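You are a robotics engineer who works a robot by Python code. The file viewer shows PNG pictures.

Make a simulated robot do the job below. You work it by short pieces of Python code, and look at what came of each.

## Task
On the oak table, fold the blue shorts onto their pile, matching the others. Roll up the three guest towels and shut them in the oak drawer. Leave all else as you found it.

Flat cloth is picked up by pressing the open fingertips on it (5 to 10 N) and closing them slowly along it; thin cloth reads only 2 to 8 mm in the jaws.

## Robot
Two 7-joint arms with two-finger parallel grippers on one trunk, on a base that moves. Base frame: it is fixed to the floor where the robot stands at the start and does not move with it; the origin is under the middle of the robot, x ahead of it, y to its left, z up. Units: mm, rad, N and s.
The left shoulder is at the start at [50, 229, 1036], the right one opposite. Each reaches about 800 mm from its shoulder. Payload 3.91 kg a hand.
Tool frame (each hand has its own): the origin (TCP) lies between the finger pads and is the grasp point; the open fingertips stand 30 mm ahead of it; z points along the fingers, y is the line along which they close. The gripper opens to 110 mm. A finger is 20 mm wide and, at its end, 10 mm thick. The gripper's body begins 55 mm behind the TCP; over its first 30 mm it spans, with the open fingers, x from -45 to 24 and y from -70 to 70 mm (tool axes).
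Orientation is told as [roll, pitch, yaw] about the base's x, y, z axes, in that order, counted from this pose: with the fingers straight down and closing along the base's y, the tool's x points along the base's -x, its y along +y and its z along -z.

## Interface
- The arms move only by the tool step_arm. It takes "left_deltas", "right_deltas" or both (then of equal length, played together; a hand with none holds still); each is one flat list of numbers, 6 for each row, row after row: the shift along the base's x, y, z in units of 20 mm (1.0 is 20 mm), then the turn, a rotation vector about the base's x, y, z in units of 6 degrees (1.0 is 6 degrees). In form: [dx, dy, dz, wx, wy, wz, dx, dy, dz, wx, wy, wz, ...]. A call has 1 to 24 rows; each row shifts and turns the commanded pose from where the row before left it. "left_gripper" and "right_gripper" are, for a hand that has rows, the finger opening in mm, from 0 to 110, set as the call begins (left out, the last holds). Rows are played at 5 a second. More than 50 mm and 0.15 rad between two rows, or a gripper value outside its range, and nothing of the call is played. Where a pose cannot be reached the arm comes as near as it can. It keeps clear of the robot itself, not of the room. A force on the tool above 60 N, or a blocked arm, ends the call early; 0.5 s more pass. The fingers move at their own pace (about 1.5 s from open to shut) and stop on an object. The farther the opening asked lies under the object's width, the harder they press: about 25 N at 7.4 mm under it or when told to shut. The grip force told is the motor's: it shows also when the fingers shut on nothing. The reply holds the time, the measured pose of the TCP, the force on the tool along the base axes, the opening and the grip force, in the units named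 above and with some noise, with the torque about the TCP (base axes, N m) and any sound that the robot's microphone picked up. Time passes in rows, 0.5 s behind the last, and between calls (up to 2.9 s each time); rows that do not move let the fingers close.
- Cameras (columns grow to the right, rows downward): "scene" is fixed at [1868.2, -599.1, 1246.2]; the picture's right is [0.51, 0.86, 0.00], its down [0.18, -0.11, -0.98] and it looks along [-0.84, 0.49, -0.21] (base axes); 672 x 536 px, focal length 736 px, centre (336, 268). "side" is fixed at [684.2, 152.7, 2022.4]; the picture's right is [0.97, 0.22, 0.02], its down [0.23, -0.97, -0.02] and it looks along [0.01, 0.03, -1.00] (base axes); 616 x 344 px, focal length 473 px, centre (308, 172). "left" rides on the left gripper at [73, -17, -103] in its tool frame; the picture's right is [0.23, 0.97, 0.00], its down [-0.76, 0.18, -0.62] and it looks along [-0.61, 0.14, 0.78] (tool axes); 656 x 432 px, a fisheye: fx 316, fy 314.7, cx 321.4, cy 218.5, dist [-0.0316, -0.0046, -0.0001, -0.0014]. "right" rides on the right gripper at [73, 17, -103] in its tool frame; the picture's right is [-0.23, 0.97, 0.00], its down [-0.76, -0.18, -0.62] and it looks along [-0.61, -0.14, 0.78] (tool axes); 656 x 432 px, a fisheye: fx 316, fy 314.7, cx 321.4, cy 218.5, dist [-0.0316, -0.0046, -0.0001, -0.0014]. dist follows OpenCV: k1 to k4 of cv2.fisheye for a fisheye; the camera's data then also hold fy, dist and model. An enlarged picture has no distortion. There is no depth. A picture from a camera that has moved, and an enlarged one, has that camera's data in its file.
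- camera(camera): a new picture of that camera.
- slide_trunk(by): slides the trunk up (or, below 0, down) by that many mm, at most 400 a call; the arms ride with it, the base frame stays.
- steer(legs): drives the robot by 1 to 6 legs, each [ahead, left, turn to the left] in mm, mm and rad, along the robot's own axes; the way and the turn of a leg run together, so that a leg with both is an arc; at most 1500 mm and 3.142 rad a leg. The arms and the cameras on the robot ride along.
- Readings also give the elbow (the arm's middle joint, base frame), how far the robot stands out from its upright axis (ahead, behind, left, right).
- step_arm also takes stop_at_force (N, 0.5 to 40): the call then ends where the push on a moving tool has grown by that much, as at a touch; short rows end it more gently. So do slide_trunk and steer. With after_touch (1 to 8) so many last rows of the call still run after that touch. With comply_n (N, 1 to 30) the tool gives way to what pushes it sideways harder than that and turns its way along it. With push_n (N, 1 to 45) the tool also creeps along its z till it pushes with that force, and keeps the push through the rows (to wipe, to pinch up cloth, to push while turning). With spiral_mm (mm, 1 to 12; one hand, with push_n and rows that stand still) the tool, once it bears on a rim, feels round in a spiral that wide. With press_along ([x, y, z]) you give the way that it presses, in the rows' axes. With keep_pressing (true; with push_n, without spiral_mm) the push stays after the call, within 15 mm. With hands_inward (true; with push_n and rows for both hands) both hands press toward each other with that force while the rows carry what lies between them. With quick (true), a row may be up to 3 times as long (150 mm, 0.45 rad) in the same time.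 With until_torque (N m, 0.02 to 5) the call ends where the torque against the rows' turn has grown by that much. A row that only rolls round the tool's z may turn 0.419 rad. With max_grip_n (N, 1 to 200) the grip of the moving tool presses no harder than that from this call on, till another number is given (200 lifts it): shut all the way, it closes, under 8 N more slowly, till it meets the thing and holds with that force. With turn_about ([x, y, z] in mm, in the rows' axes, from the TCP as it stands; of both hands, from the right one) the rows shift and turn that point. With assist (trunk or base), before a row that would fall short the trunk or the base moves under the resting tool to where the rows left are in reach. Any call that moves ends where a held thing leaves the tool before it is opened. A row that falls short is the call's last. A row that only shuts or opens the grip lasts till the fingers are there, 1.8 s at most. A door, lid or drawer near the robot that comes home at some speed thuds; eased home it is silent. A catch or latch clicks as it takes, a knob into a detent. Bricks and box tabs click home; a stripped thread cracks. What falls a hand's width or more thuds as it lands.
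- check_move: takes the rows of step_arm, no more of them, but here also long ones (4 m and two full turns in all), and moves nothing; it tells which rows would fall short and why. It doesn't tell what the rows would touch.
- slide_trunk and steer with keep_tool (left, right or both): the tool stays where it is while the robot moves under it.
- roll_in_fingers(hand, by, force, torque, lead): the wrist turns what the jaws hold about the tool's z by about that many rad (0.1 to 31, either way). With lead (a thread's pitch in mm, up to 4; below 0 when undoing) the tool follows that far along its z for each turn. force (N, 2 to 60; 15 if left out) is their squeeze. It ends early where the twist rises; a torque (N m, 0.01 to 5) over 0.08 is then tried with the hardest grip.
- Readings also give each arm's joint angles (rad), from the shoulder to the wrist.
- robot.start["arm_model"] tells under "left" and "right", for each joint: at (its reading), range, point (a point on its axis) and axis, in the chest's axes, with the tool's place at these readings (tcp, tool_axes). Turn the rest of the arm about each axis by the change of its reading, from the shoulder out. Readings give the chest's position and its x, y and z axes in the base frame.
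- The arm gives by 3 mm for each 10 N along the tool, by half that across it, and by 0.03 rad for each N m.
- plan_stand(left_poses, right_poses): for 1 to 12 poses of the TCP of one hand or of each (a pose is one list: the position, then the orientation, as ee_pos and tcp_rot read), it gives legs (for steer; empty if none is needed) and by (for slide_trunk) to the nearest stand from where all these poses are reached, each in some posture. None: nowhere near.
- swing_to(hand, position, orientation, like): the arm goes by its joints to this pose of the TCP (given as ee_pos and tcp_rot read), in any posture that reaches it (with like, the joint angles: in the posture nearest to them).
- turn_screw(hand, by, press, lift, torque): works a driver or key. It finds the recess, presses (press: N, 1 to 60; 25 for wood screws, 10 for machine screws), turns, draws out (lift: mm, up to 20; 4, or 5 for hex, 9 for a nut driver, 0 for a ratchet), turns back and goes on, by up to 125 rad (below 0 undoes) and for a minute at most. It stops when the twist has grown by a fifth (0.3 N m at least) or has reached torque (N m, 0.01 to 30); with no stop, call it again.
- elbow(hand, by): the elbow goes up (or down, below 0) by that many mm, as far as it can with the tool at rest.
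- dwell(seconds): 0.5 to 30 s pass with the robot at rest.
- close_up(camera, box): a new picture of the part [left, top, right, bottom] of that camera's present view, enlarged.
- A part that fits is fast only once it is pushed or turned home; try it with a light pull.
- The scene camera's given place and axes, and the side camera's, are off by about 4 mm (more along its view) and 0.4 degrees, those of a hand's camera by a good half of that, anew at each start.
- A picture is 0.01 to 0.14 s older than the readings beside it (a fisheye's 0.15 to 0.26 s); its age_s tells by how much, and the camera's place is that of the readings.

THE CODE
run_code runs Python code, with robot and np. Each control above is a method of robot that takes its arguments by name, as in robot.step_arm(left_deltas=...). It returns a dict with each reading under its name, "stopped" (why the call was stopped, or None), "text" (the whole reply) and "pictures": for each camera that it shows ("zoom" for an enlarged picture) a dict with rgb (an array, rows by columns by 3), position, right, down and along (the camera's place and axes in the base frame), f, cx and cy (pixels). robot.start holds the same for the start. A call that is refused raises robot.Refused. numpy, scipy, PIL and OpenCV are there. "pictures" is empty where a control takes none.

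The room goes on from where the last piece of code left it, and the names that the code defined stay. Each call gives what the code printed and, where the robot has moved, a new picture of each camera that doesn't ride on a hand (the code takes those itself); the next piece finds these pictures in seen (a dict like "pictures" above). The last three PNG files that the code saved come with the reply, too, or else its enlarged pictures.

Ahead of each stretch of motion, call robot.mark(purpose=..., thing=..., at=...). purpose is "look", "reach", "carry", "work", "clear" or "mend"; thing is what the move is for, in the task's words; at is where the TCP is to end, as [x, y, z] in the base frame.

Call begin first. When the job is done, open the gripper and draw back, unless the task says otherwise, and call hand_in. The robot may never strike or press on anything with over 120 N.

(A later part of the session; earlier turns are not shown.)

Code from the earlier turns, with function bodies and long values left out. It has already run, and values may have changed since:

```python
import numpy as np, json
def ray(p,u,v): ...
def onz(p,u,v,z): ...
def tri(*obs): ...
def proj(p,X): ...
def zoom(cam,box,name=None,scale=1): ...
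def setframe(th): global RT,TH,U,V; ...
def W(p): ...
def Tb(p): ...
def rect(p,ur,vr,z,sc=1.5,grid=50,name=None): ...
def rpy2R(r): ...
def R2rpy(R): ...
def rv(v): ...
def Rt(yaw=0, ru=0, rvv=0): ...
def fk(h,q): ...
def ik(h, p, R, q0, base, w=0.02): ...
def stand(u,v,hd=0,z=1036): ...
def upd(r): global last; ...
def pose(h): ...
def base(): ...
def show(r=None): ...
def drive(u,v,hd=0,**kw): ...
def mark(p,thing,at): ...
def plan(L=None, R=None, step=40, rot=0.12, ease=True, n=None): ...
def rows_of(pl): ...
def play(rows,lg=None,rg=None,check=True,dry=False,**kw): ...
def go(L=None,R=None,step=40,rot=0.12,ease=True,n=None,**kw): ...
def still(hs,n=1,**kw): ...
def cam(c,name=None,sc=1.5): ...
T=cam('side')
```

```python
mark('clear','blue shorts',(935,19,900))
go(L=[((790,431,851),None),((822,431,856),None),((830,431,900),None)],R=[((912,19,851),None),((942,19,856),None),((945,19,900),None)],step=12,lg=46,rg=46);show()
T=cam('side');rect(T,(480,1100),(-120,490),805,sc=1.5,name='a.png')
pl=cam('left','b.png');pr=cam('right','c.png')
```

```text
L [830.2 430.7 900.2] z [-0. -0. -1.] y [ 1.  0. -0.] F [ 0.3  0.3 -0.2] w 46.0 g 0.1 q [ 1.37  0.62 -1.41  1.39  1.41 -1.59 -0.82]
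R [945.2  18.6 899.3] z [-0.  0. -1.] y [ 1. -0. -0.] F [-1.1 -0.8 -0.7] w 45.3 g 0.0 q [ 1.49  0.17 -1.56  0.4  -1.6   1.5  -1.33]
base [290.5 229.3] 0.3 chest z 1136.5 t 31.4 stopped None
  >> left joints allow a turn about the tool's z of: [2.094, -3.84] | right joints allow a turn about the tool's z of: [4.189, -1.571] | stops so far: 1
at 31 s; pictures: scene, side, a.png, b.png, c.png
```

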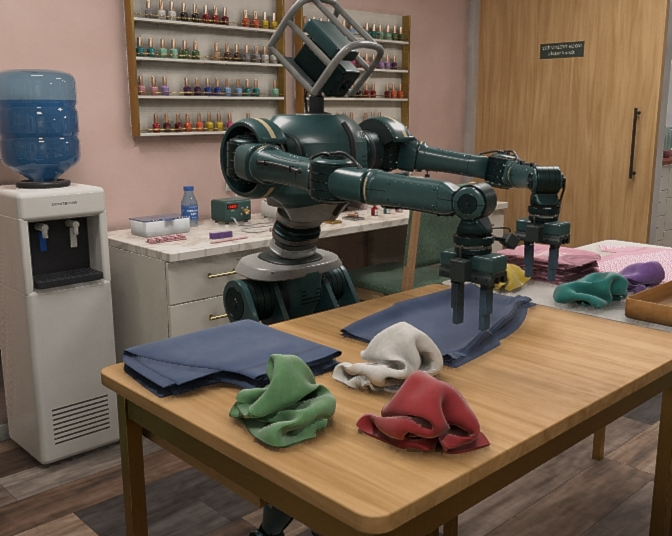

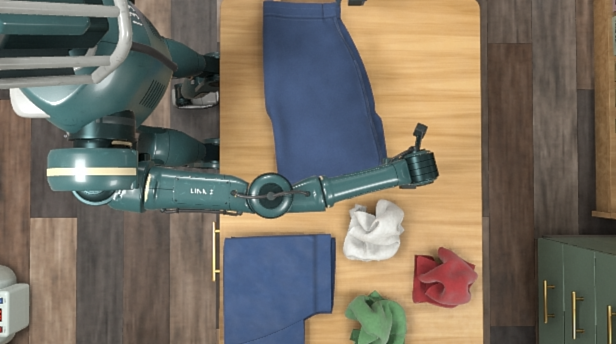

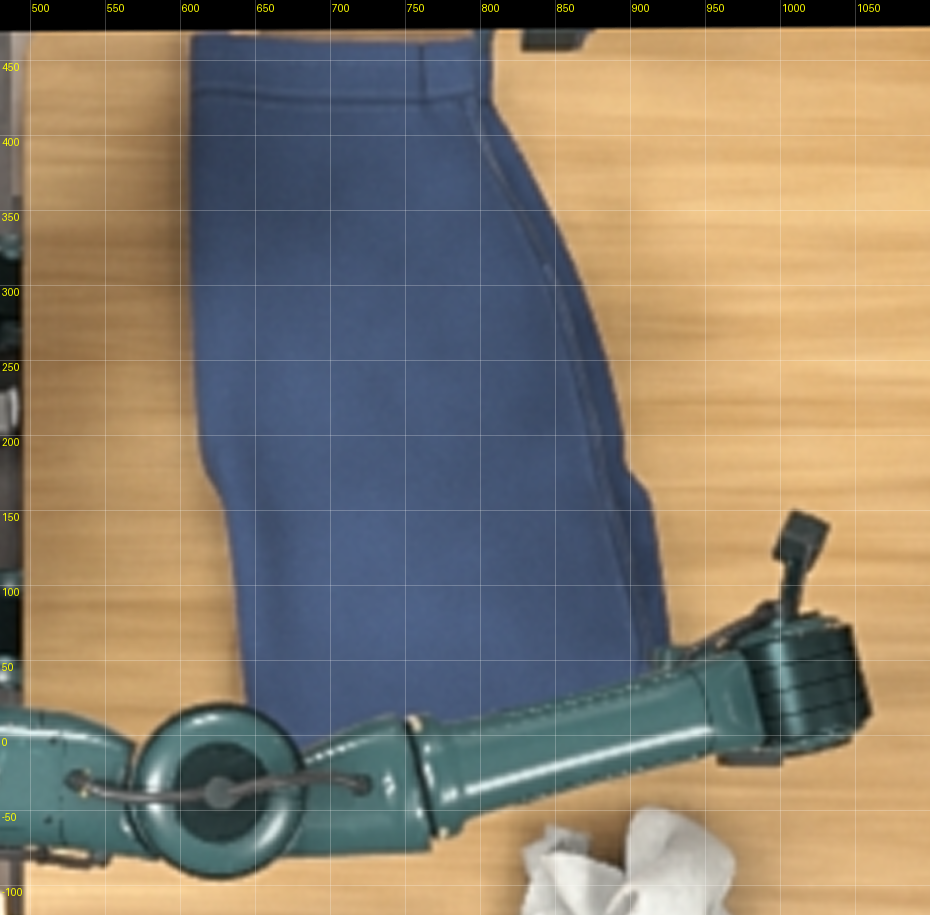

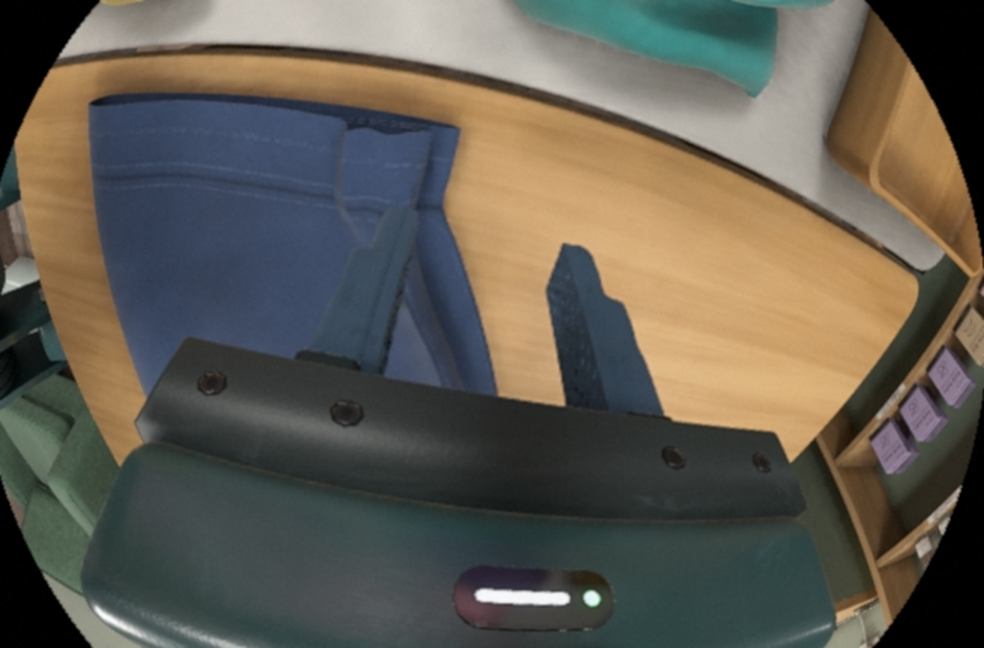

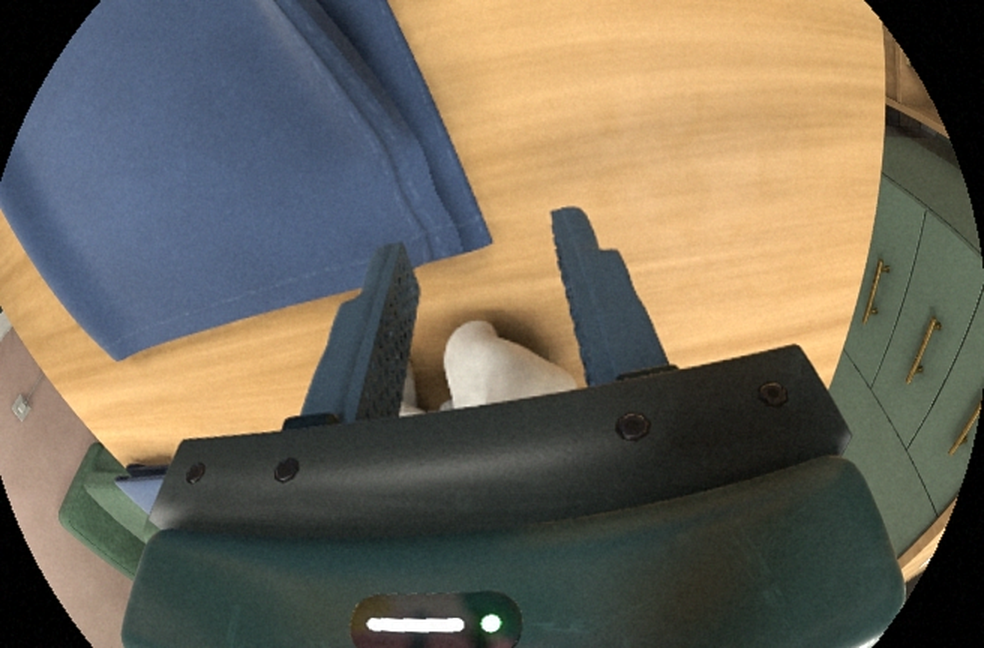

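```python
zA=zoom('scene',[110,300,350,410],'a.png',2)
zB=zoom('side',[205,225,345,344],'b.png',2)
```

```text
at 31 s; pictures: a.png, b.png
```

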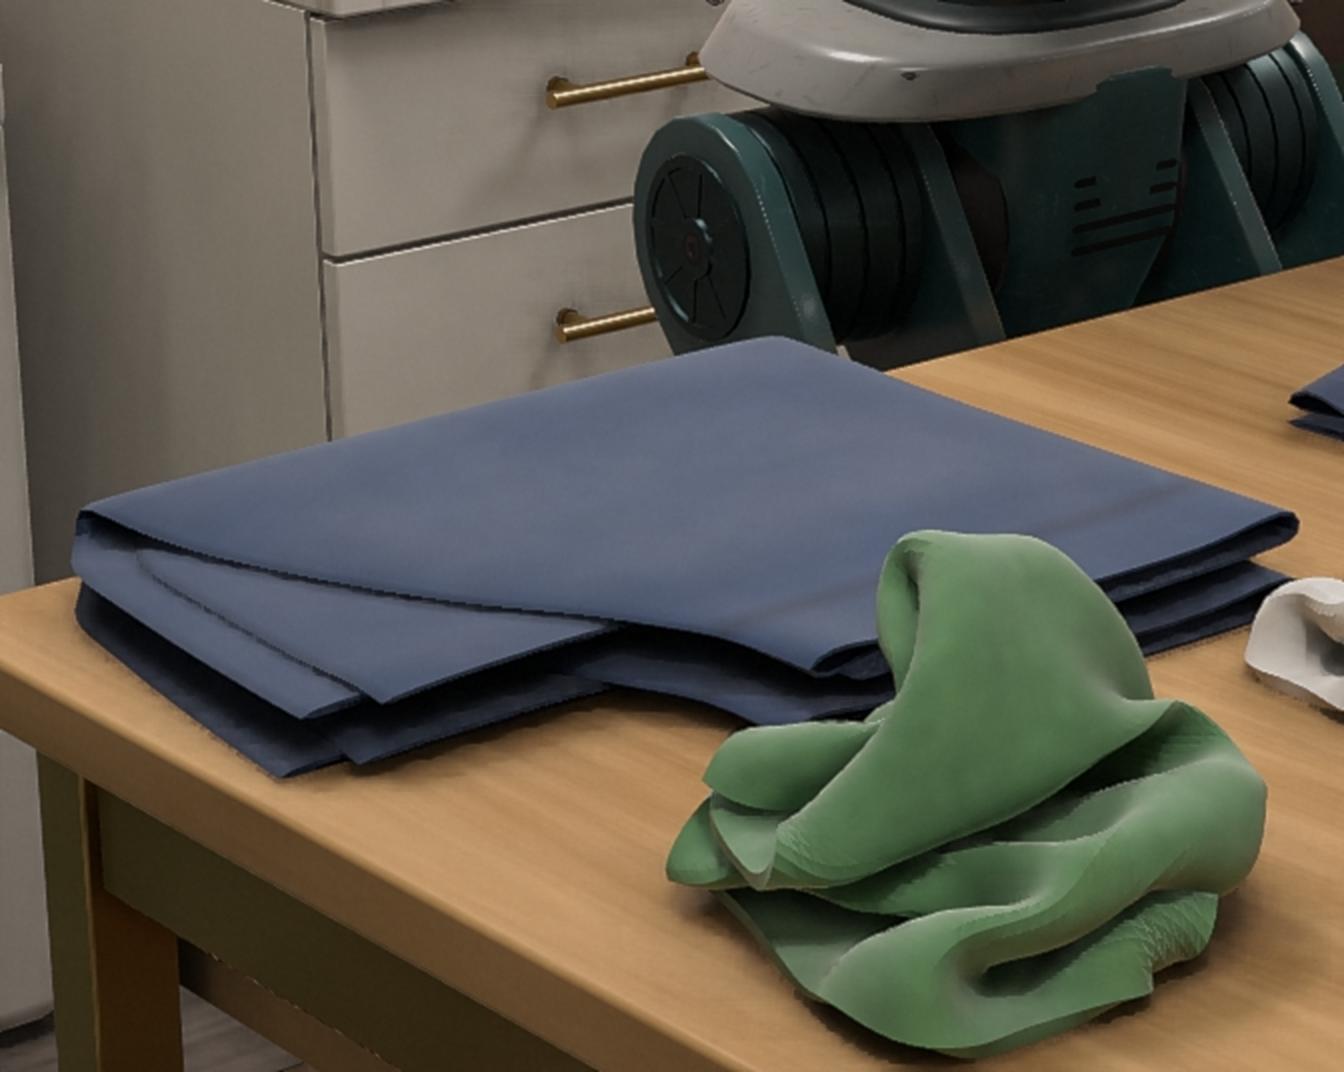

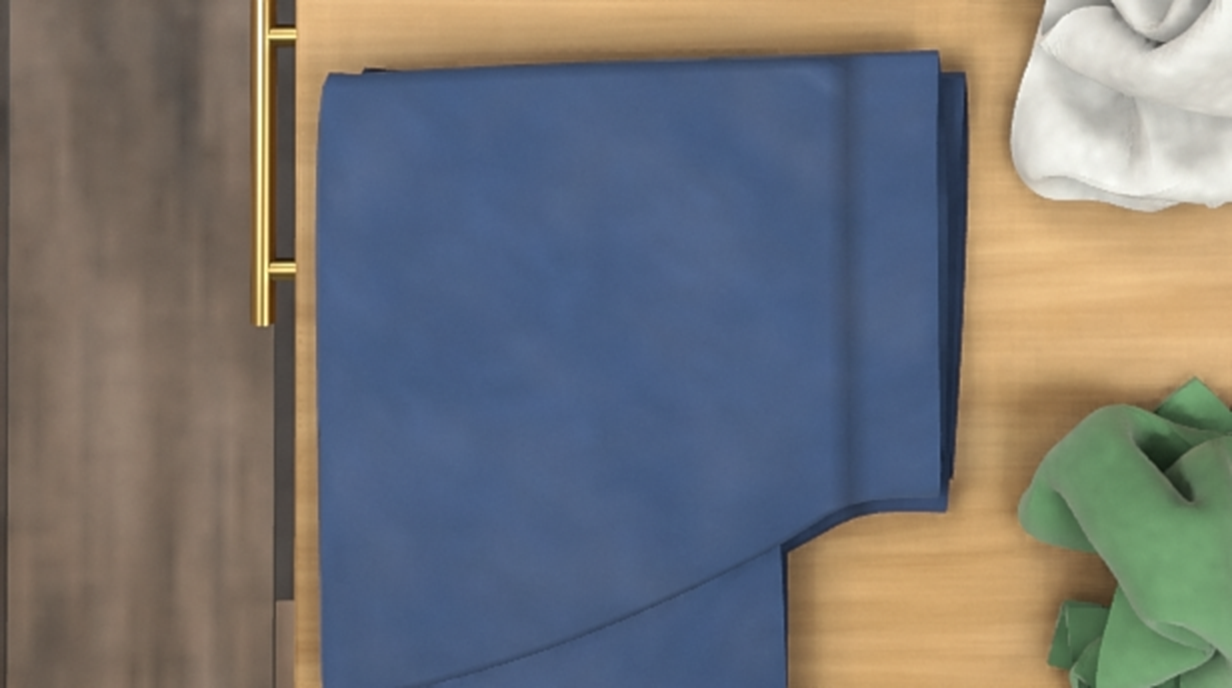

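```python
def t2(a,b,sa=2,sb=2):
    x,e=tri((zA,a[0]/sa,a[1]/sa),(zB,b[0]/sb,b[1]/sb));return Tb(x).round(1),e
print('waist/centre',t2((1292,513),(938,51)))
print('waist/side',t2((812,668),(939,497)))
print('fold/centre',t2((772,337),(332,74)))
print('hem meets side',t2((612,624),(781,546)))
print('lower waist/centre',t2((1292,578),(965,72)))
for n,px,z in[('hem corner top',(380,702),824),('hem corner 2',(302,718),820),('hem corner low',(284,776),797),('fold/side',(88,512),834)]:
    print(n,Tb(onz(zA,px[0]/2,px[1]/2,z)))
```

```text
waist/centre (array([ 779.5, -136. ,  821.1]), [1.1, 1.1])
waist/side (array([ 780.3, -330. ,  819.8]), [0.2, 0.2])
fold/centre (array([ 515.2, -144.4,  825.2]), [0.8, 0.8])
hem meets side (array([ 710.9, -350.9,  819.9]), [0.0, 0.0])
lower waist/centre (array([ 792.2, -147.5,  805.3]), [1.6, 1.6])
hem corner top [ 727.6 -440.   824. ]
hem corner 2 [ 714.14 -456.88  820.  ]
hem corner low [ 697.32 -453.98  797.  ]
fold/side [ 548.52 -433.19  834.  ]
at 31 s; pictures: none, as the robot has not moved
```

```python
mark('reach','blue shorts',(887,207,835))
kw=dict(L=[((700,300,905),Rt(-90,0,-4)),((628,207,880),Rt(-90,0,-7))],R=[((905,120,905),Rt(-90,0,3)),((885,207,880),Rt(-90,0,6))])
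go(**kw,dry=True)
go(L=kw['L']+[((628,207,830),None)],R=kw['R']+[((887,207,830),None)],dry=True)
```

```text
9 rows: every row is in reach
11 rows: every row is in reach
at 31 s; pictures: scene, side
```

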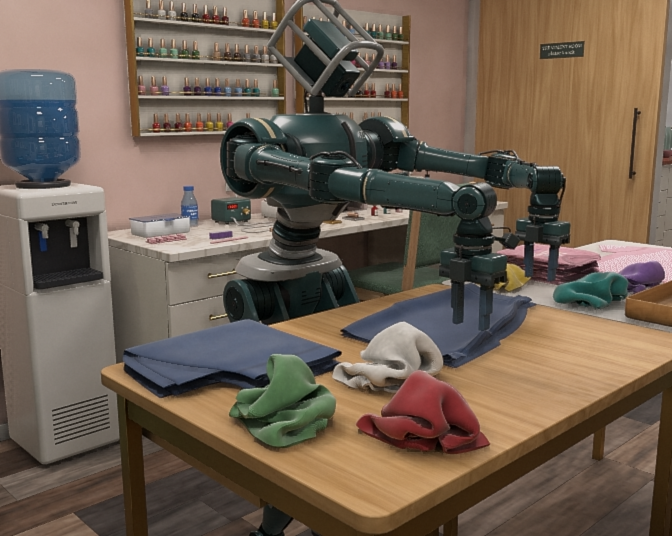

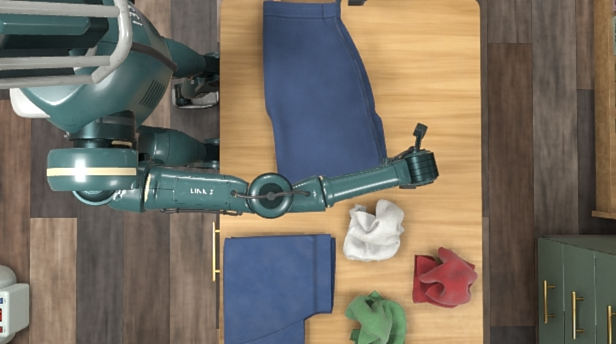

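```python
go(**kw,lg=50,rg=50);show()
pl=cam('left');pr=cam('right')
rect(pl,(540,760),(120,300),808,sc=4,grid=20,name='a.png');rect(pr,(780,1000),(120,300),802,sc=4,grid=20,name='b.png')
```

```text
L [627.9 207.4 879.9] z [ 0.12  0.   -0.99] y [0.99 0.   0.12] F [ 0.5  0.6 -0.1] w 49.9 g 0.0 q [ 1.28  0.22 -1.53  1.97  1.18 -1.68  0.14]
R [884.3 207.  879.8] z [-0.1 -0.  -1. ] y [ 1.   0.  -0.1] F [-1.4 -0.8 -0.7] w 50.4 g 0.1 q [ 1.45 -0.12 -1.57  0.47 -1.58  1.56 -0.98]
base [290.5 229.3] 0.3 chest z 1135.7 t 33.6 stopped None
  >> left joints allow a turn about the tool's z of: [3.142, -2.967] | right joints allow a turn about the tool's z of: [4.014, -1.92] | stops so far: 1
at 34 s; pictures: scene, side, a.png, b.png
```

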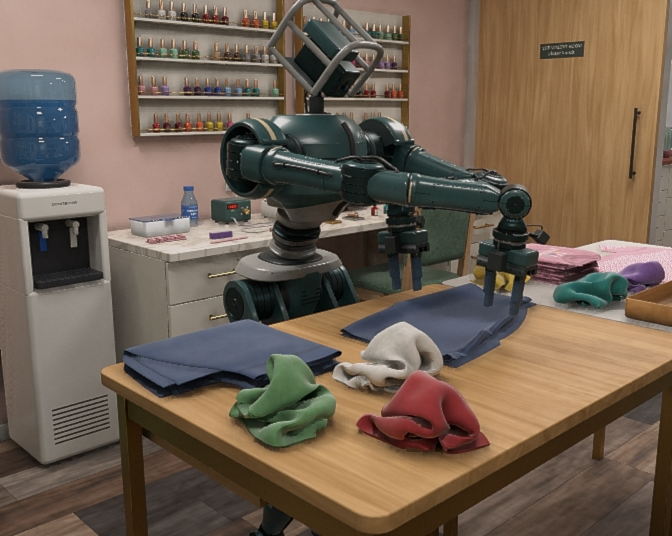

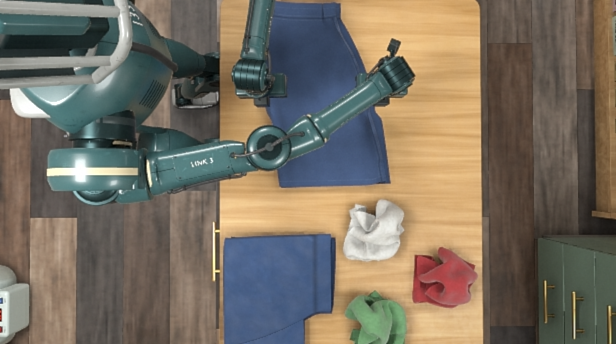

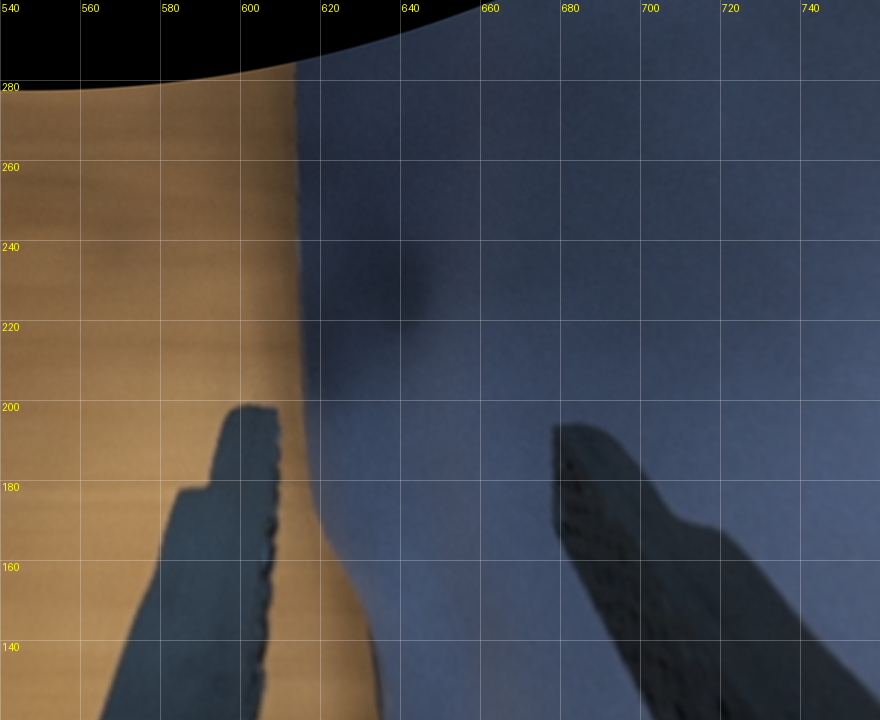

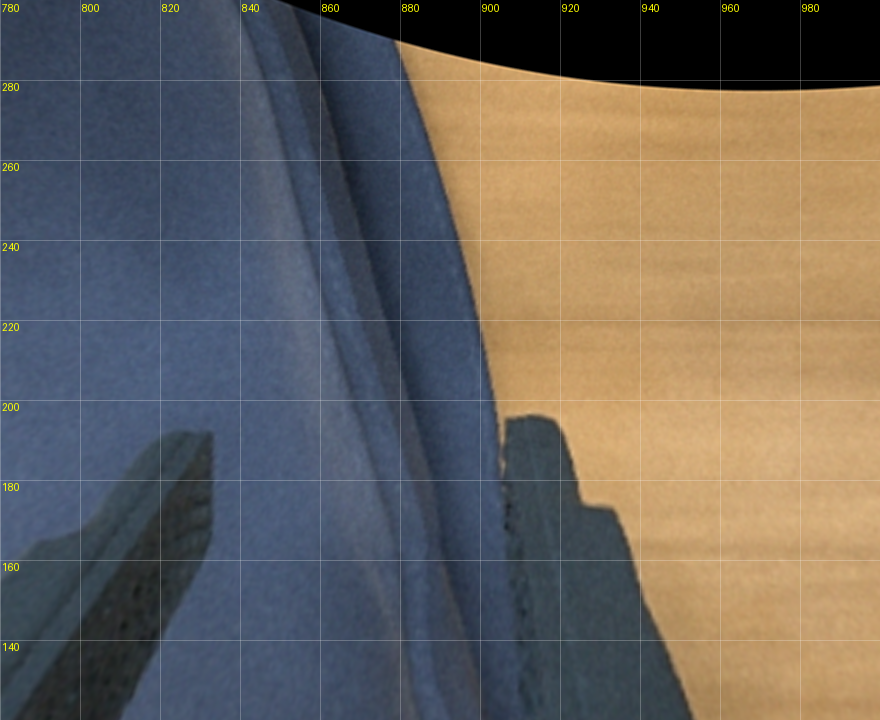

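```python
go(L=[((630,207,842),Rt(-90,0,-7))],R=[((881,207,841),Rt(-90,0,6))],step=15,rg=60)
still(['left','right'],5,push_n=8);show()
pl=cam('left','a.png');pr=cam('right','b.png')
```

```text
L [630.9 206.6 833.8] z [ 0.13 -0.   -0.99] y [ 0.99 -0.    0.13] F [0.9 2.4 9.2] w 49.7 g 0.1 q [ 1.21  0.22 -1.61  1.91  1.07 -1.6   0.12]
R [880.3 207.2 831.3] z [-0.1  0.  -1. ] y [ 1.   0.  -0.1] F [-4.3 -1.3  9. ] w 59.6 g 0.1 q [ 1.37 -0.16 -1.6   0.37 -1.6   1.47 -1.03]
base [290.4 229.3] 0.3 chest z 1136.1 t 36.2 stopped None
  >> left joints allow a turn about the tool's z of: [3.316, -3.142] | right joints allow a turn about the tool's z of: [4.014, -1.92] | stops so far: 1
at 36 s; pictures: scene, side, a.png, b.png
```

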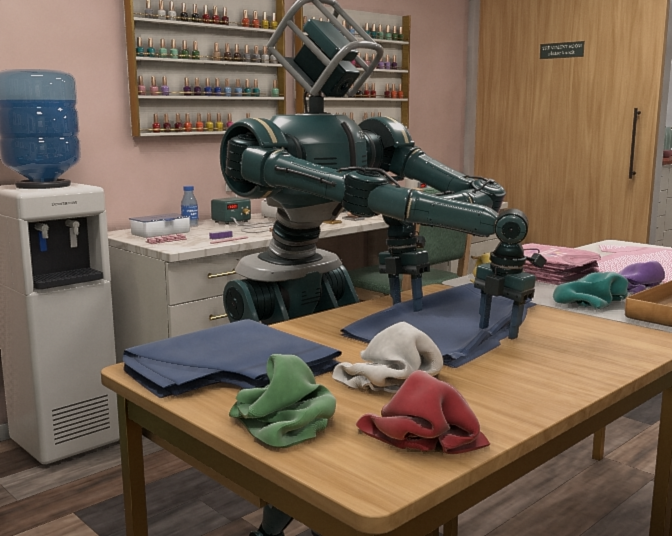

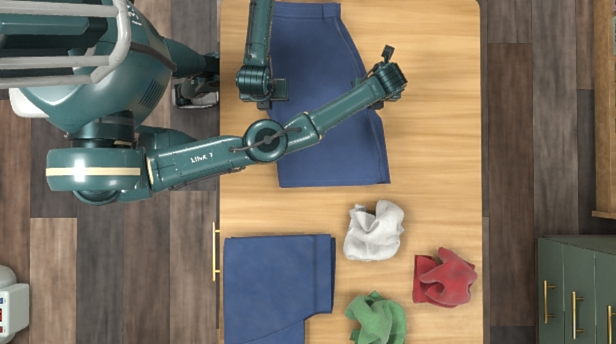

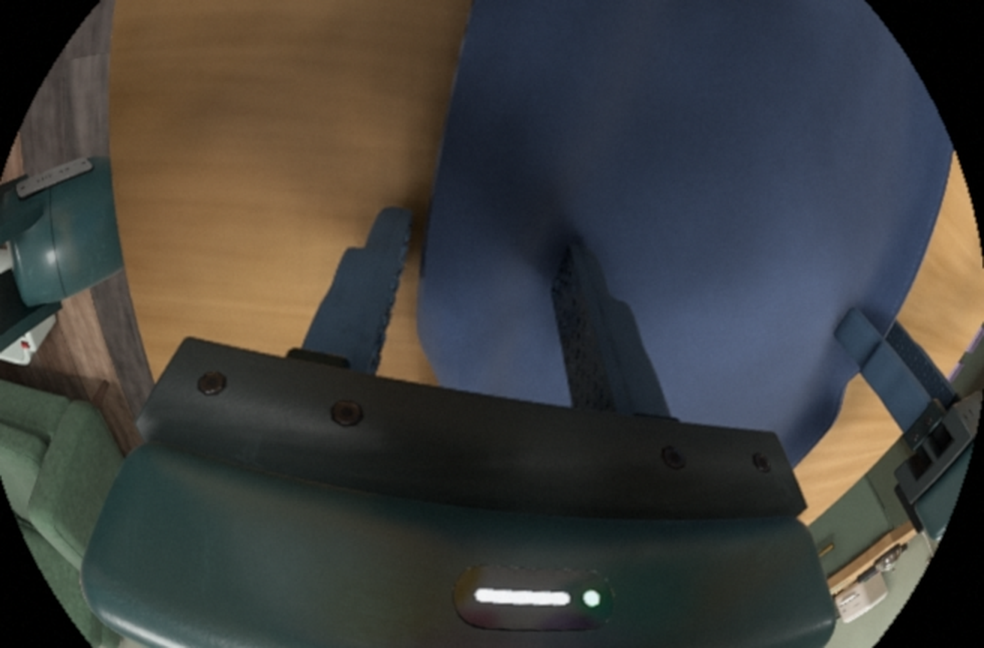

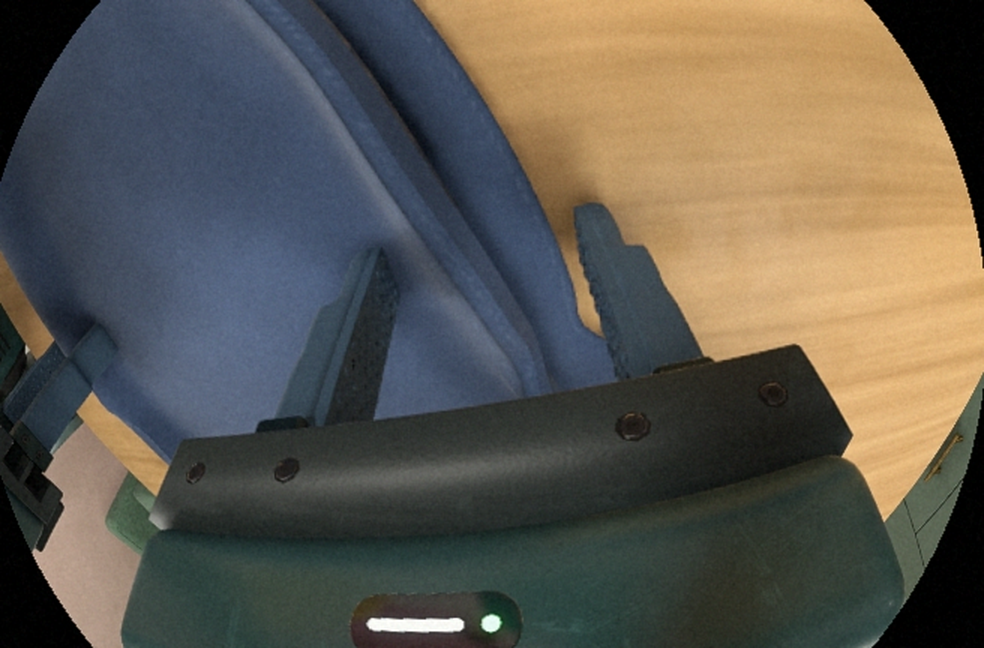

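```python
def trows(lst):
    a=np.array(lst,float);return np.c_[W(a[:,:3])/20,np.zeros((len(a),3))]
play({'left':trows([[9,0,0],[7,0,0],[3,0,0],[0,0,0],[0,0,0],[0,0,0]]),'right':trows([[-6,0,0],[-5,0,0],[-4,0,0],[0,0,0],[0,0,0],[0,0,0]])},lg=0,rg=0,push_n=8,check=False);show()
pl=cam('left','a.png');pr=cam('right','b.png')
z=zoom('scene',[330,250,560,380],'c.png',1.5)
```

```text
L [650.5 206.  832.7] z [ 0.13  0.   -0.99] y [ 0.99 -0.    0.13] F [1.5 1.3 6.3] w 4.4 g 24.7 q [ 1.22  0.22 -1.6   1.86  1.08 -1.58  0.06]
R [864.7 207.5 830.8] z [-0.1   0.   -0.99] y [ 0.99  0.   -0.1 ] F [-1.9 -0.8 10.4] w 13.1 g 12.2 q [ 1.37 -0.05 -1.6   0.61 -1.6   1.48 -0.9 ]
base [290.5 229.3] 0.3 chest z 1135.9 t 37.9 stopped None
  >> left joints allow a turn about the tool's z of: [3.142, -3.316] | right joints allow a turn about the tool's z of: [3.84, -2.094] | stops so far: 1
at 39 s; pictures: scene, side, a.png, b.png, c.png
```

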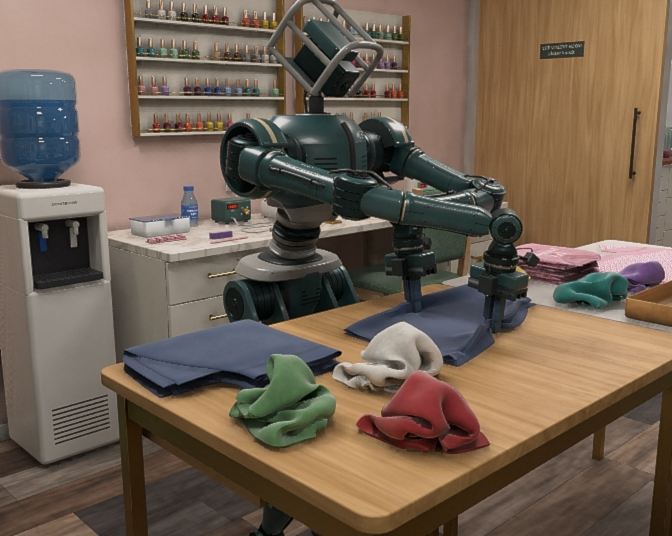

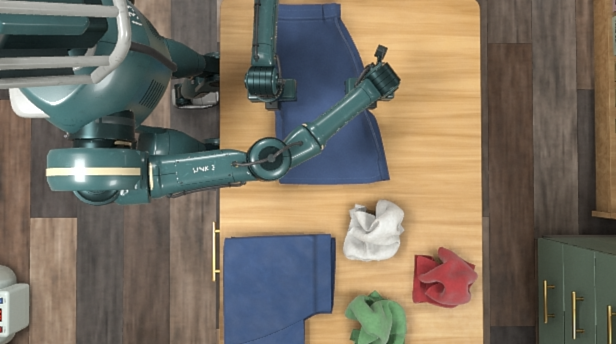

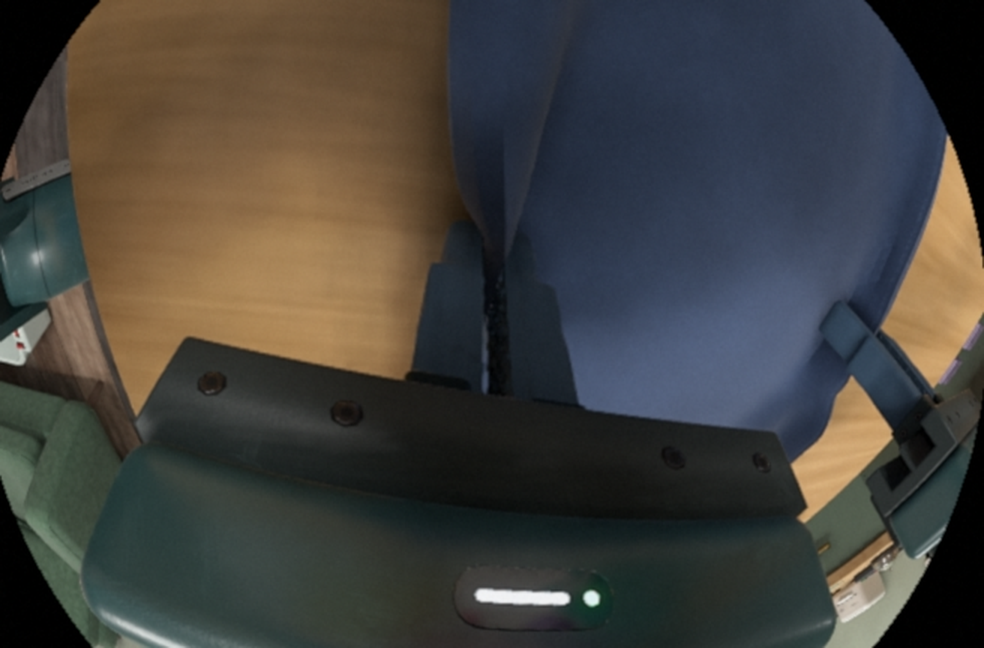

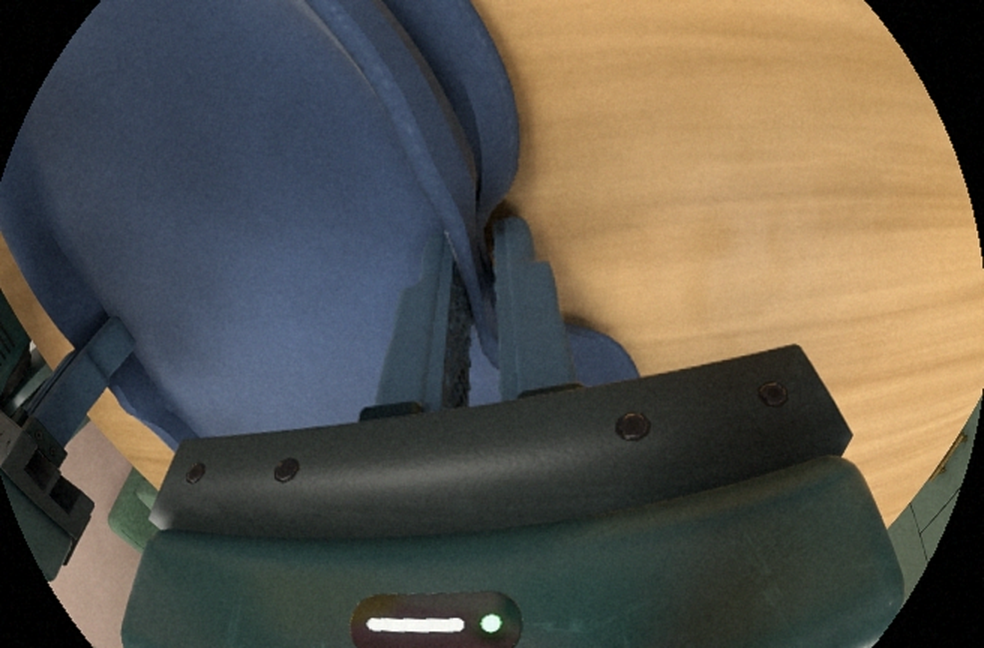

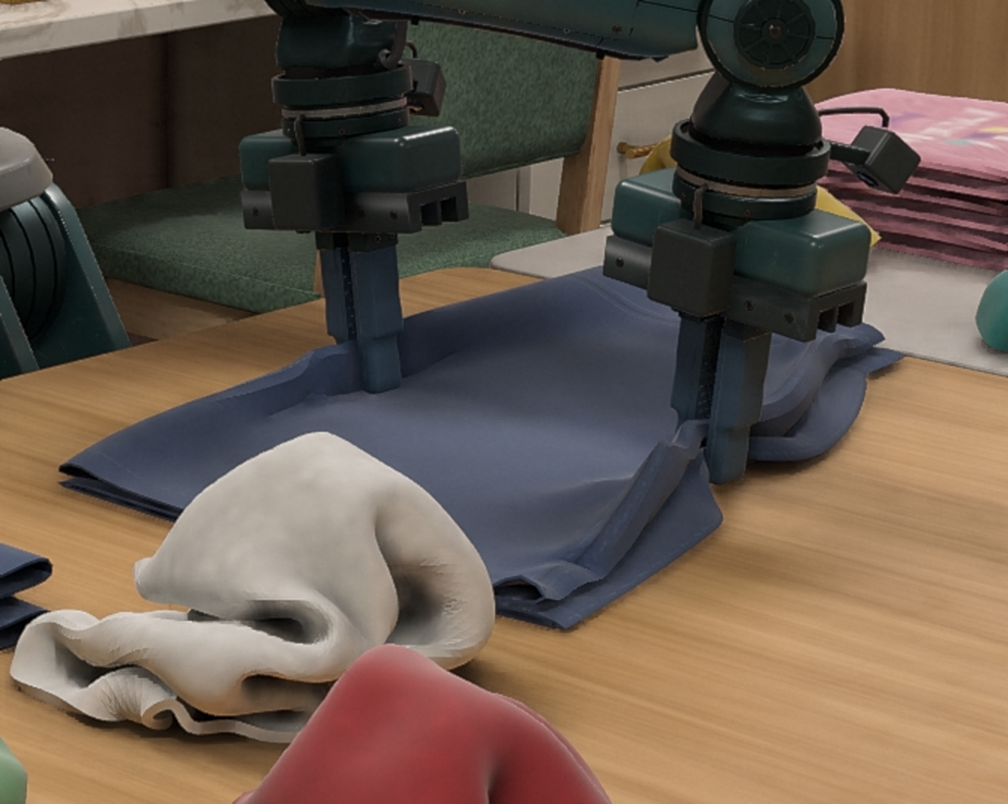

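```python
mark('carry','blue shorts',(540,-190,870))
go(L=[((649,206,905),Rt(-90,0,-4))],R=[((866,207,905),Rt(-90,0,3))],step=14,lg=0,rg=0);show()
pl=cam('left','a.png');pr=cam('right','b.png')
z=zoom('scene',[330,230,560,380],'c.png',1.5)
```

```text
L [652.2 207.4 901.3] z [ 0.07 -0.   -1.  ] y [1.   0.01 0.07] F [ 8.4  0.9 -0.6] w 4.1 g 25.4 q [ 1.31  0.22 -1.46  1.88  1.27 -1.7   0.05]
R [863.4 207.8 898.3] z [-0.07 -0.01 -1.  ] y [ 1.    0.   -0.07] F [-9.3 -0.7 -1.8] w 6.4 g 17.7 q [ 1.48  0.03 -1.58  0.8  -1.58  1.56 -0.79]
base [290.5 229.3] 0.3 chest z 1135.7 t 40.3 stopped None
  >> left joints allow a turn about the tool's z of: [2.967, -2.967] | right joints allow a turn about the tool's z of: [3.665, -2.094] | stops so far: 1
at 40 s; pictures: scene, side, a.png, b.png, c.png
```

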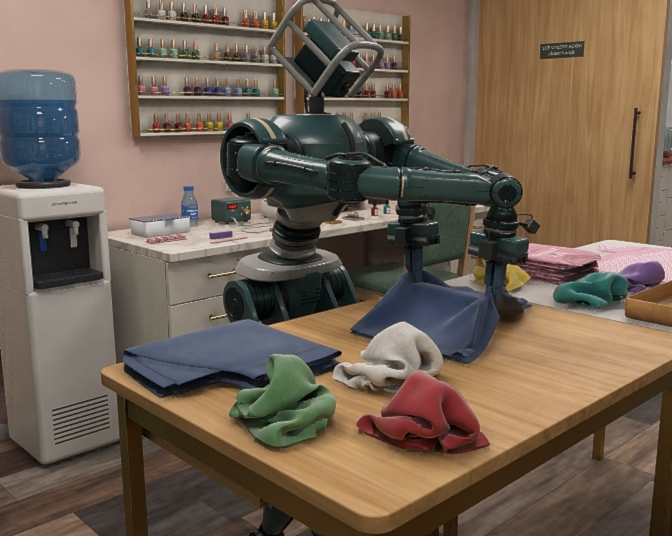

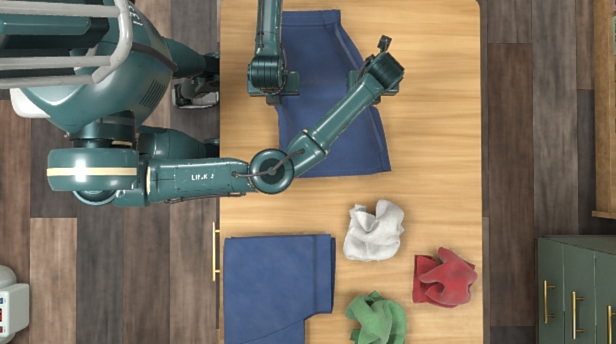

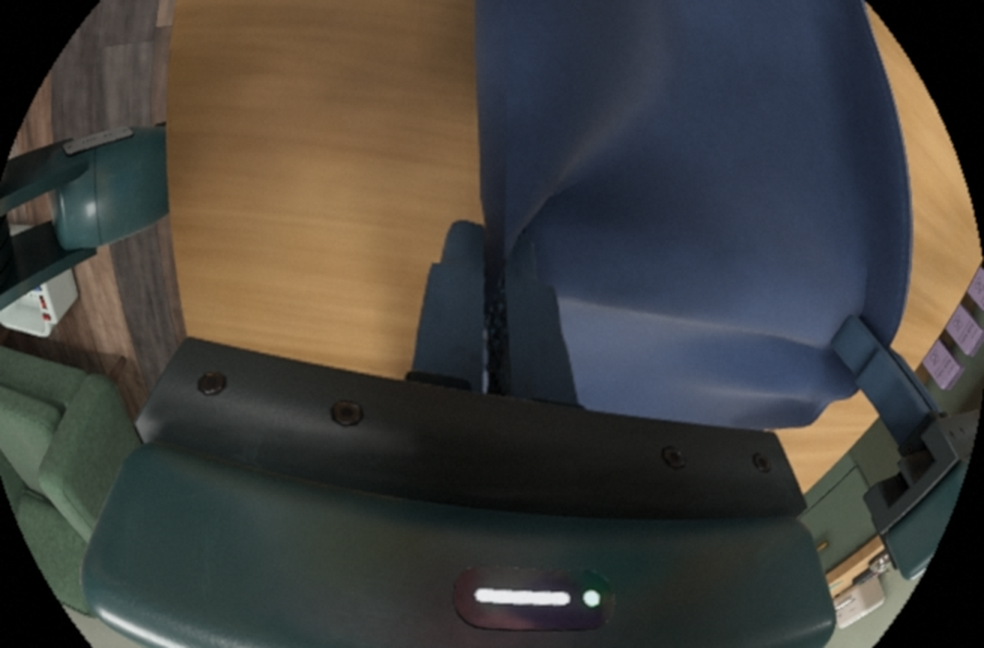

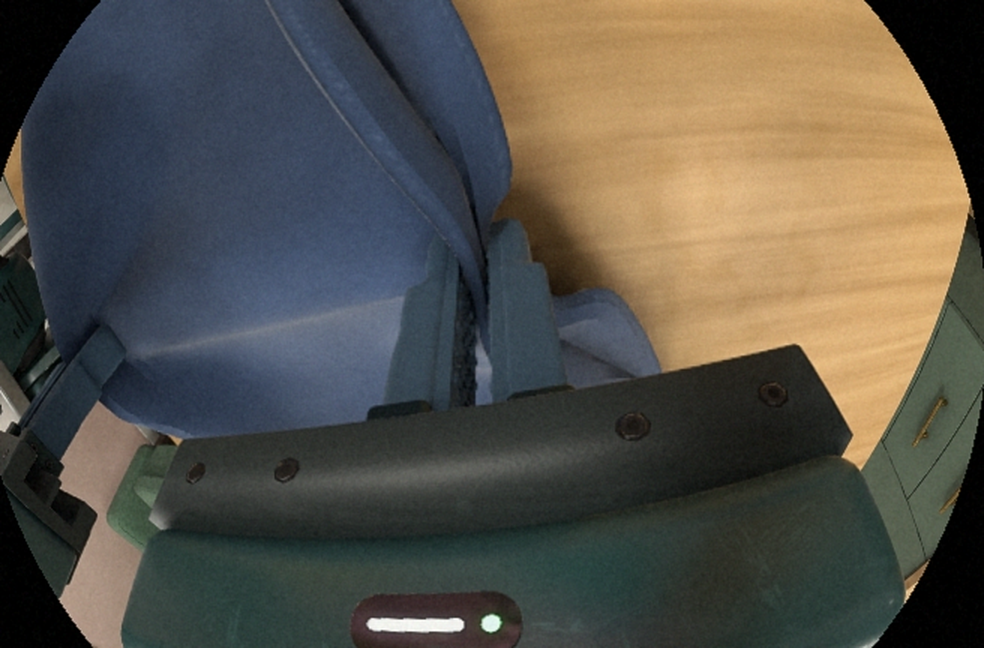

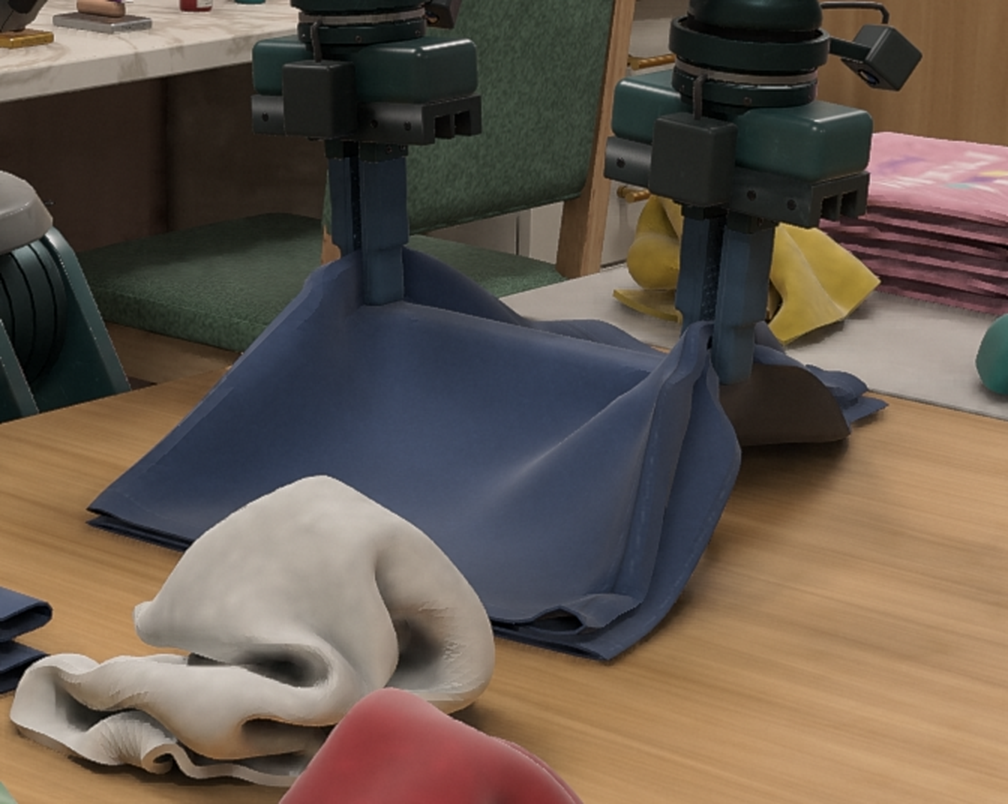

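```python
go(L=[((656,207,920),Rt(-90,0,-4)),((657,207,960),None)],R=[((859,207,920),Rt(-90,0,3)),((858,207,960),None)],step=18);show()
upd(robot.slide_trunk(by=170));show()
pl=cam('left','a.png');pr=cam('right','b.png')
z=zoom('scene',[330,120,560,380],'c.png',1.5)
```

```text
L [654.7 205.7 959.8] z [ 0.06  0.   -1.  ] y [ 1.   -0.    0.06] F [ 2.8  0.5 -0.8] w 4.1 g 24.7 q [ 1.47  0.21 -1.42  1.87  1.45 -1.73  0.06]
R [860.5 205.4 961. ] z [-0.04  0.   -1.  ] y [ 1.    0.   -0.04] F [-3.8 -0.5 -1.8] w 6.4 g 16.5 q [ 1.58  0.08 -1.53  0.91 -1.55  1.63 -0.73]
base [290.5 229.3] 0.3 chest z 1135.0 t 41.8 stopped None
  >> left joints allow a turn about the tool's z of: [2.967, -2.967] | right joints allow a turn about the tool's z of: [3.665, -2.269] | stops so far: 1
L [ 654.4  205.9 1106.4] z [ 0.06 -0.   -1.  ] y [ 1.   -0.    0.06] F [ 3.8  0.5 -0.9] w 4.1 g 24.7 q [ 1.46  0.21 -1.42  1.88  1.44 -1.73  0.06]
R [ 860.7  206.2 1106.9] z [-0.04  0.   -1.  ] y [ 1.    0.   -0.04] F [-4.  -0.6 -2.2] w 6.4 g 16.3 q [ 1.58  0.08 -1.53  0.91 -1.56  1.63 -0.73]
base [290.5 229.3] 0.3 chest z 1283.3 t 44.1 stopped None
  >> right hand out of reach, approached as far as the arm can: row 1 | stops so far: 1
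at 45 s; pictures: scene, side, a.png, b.png, c.png
```

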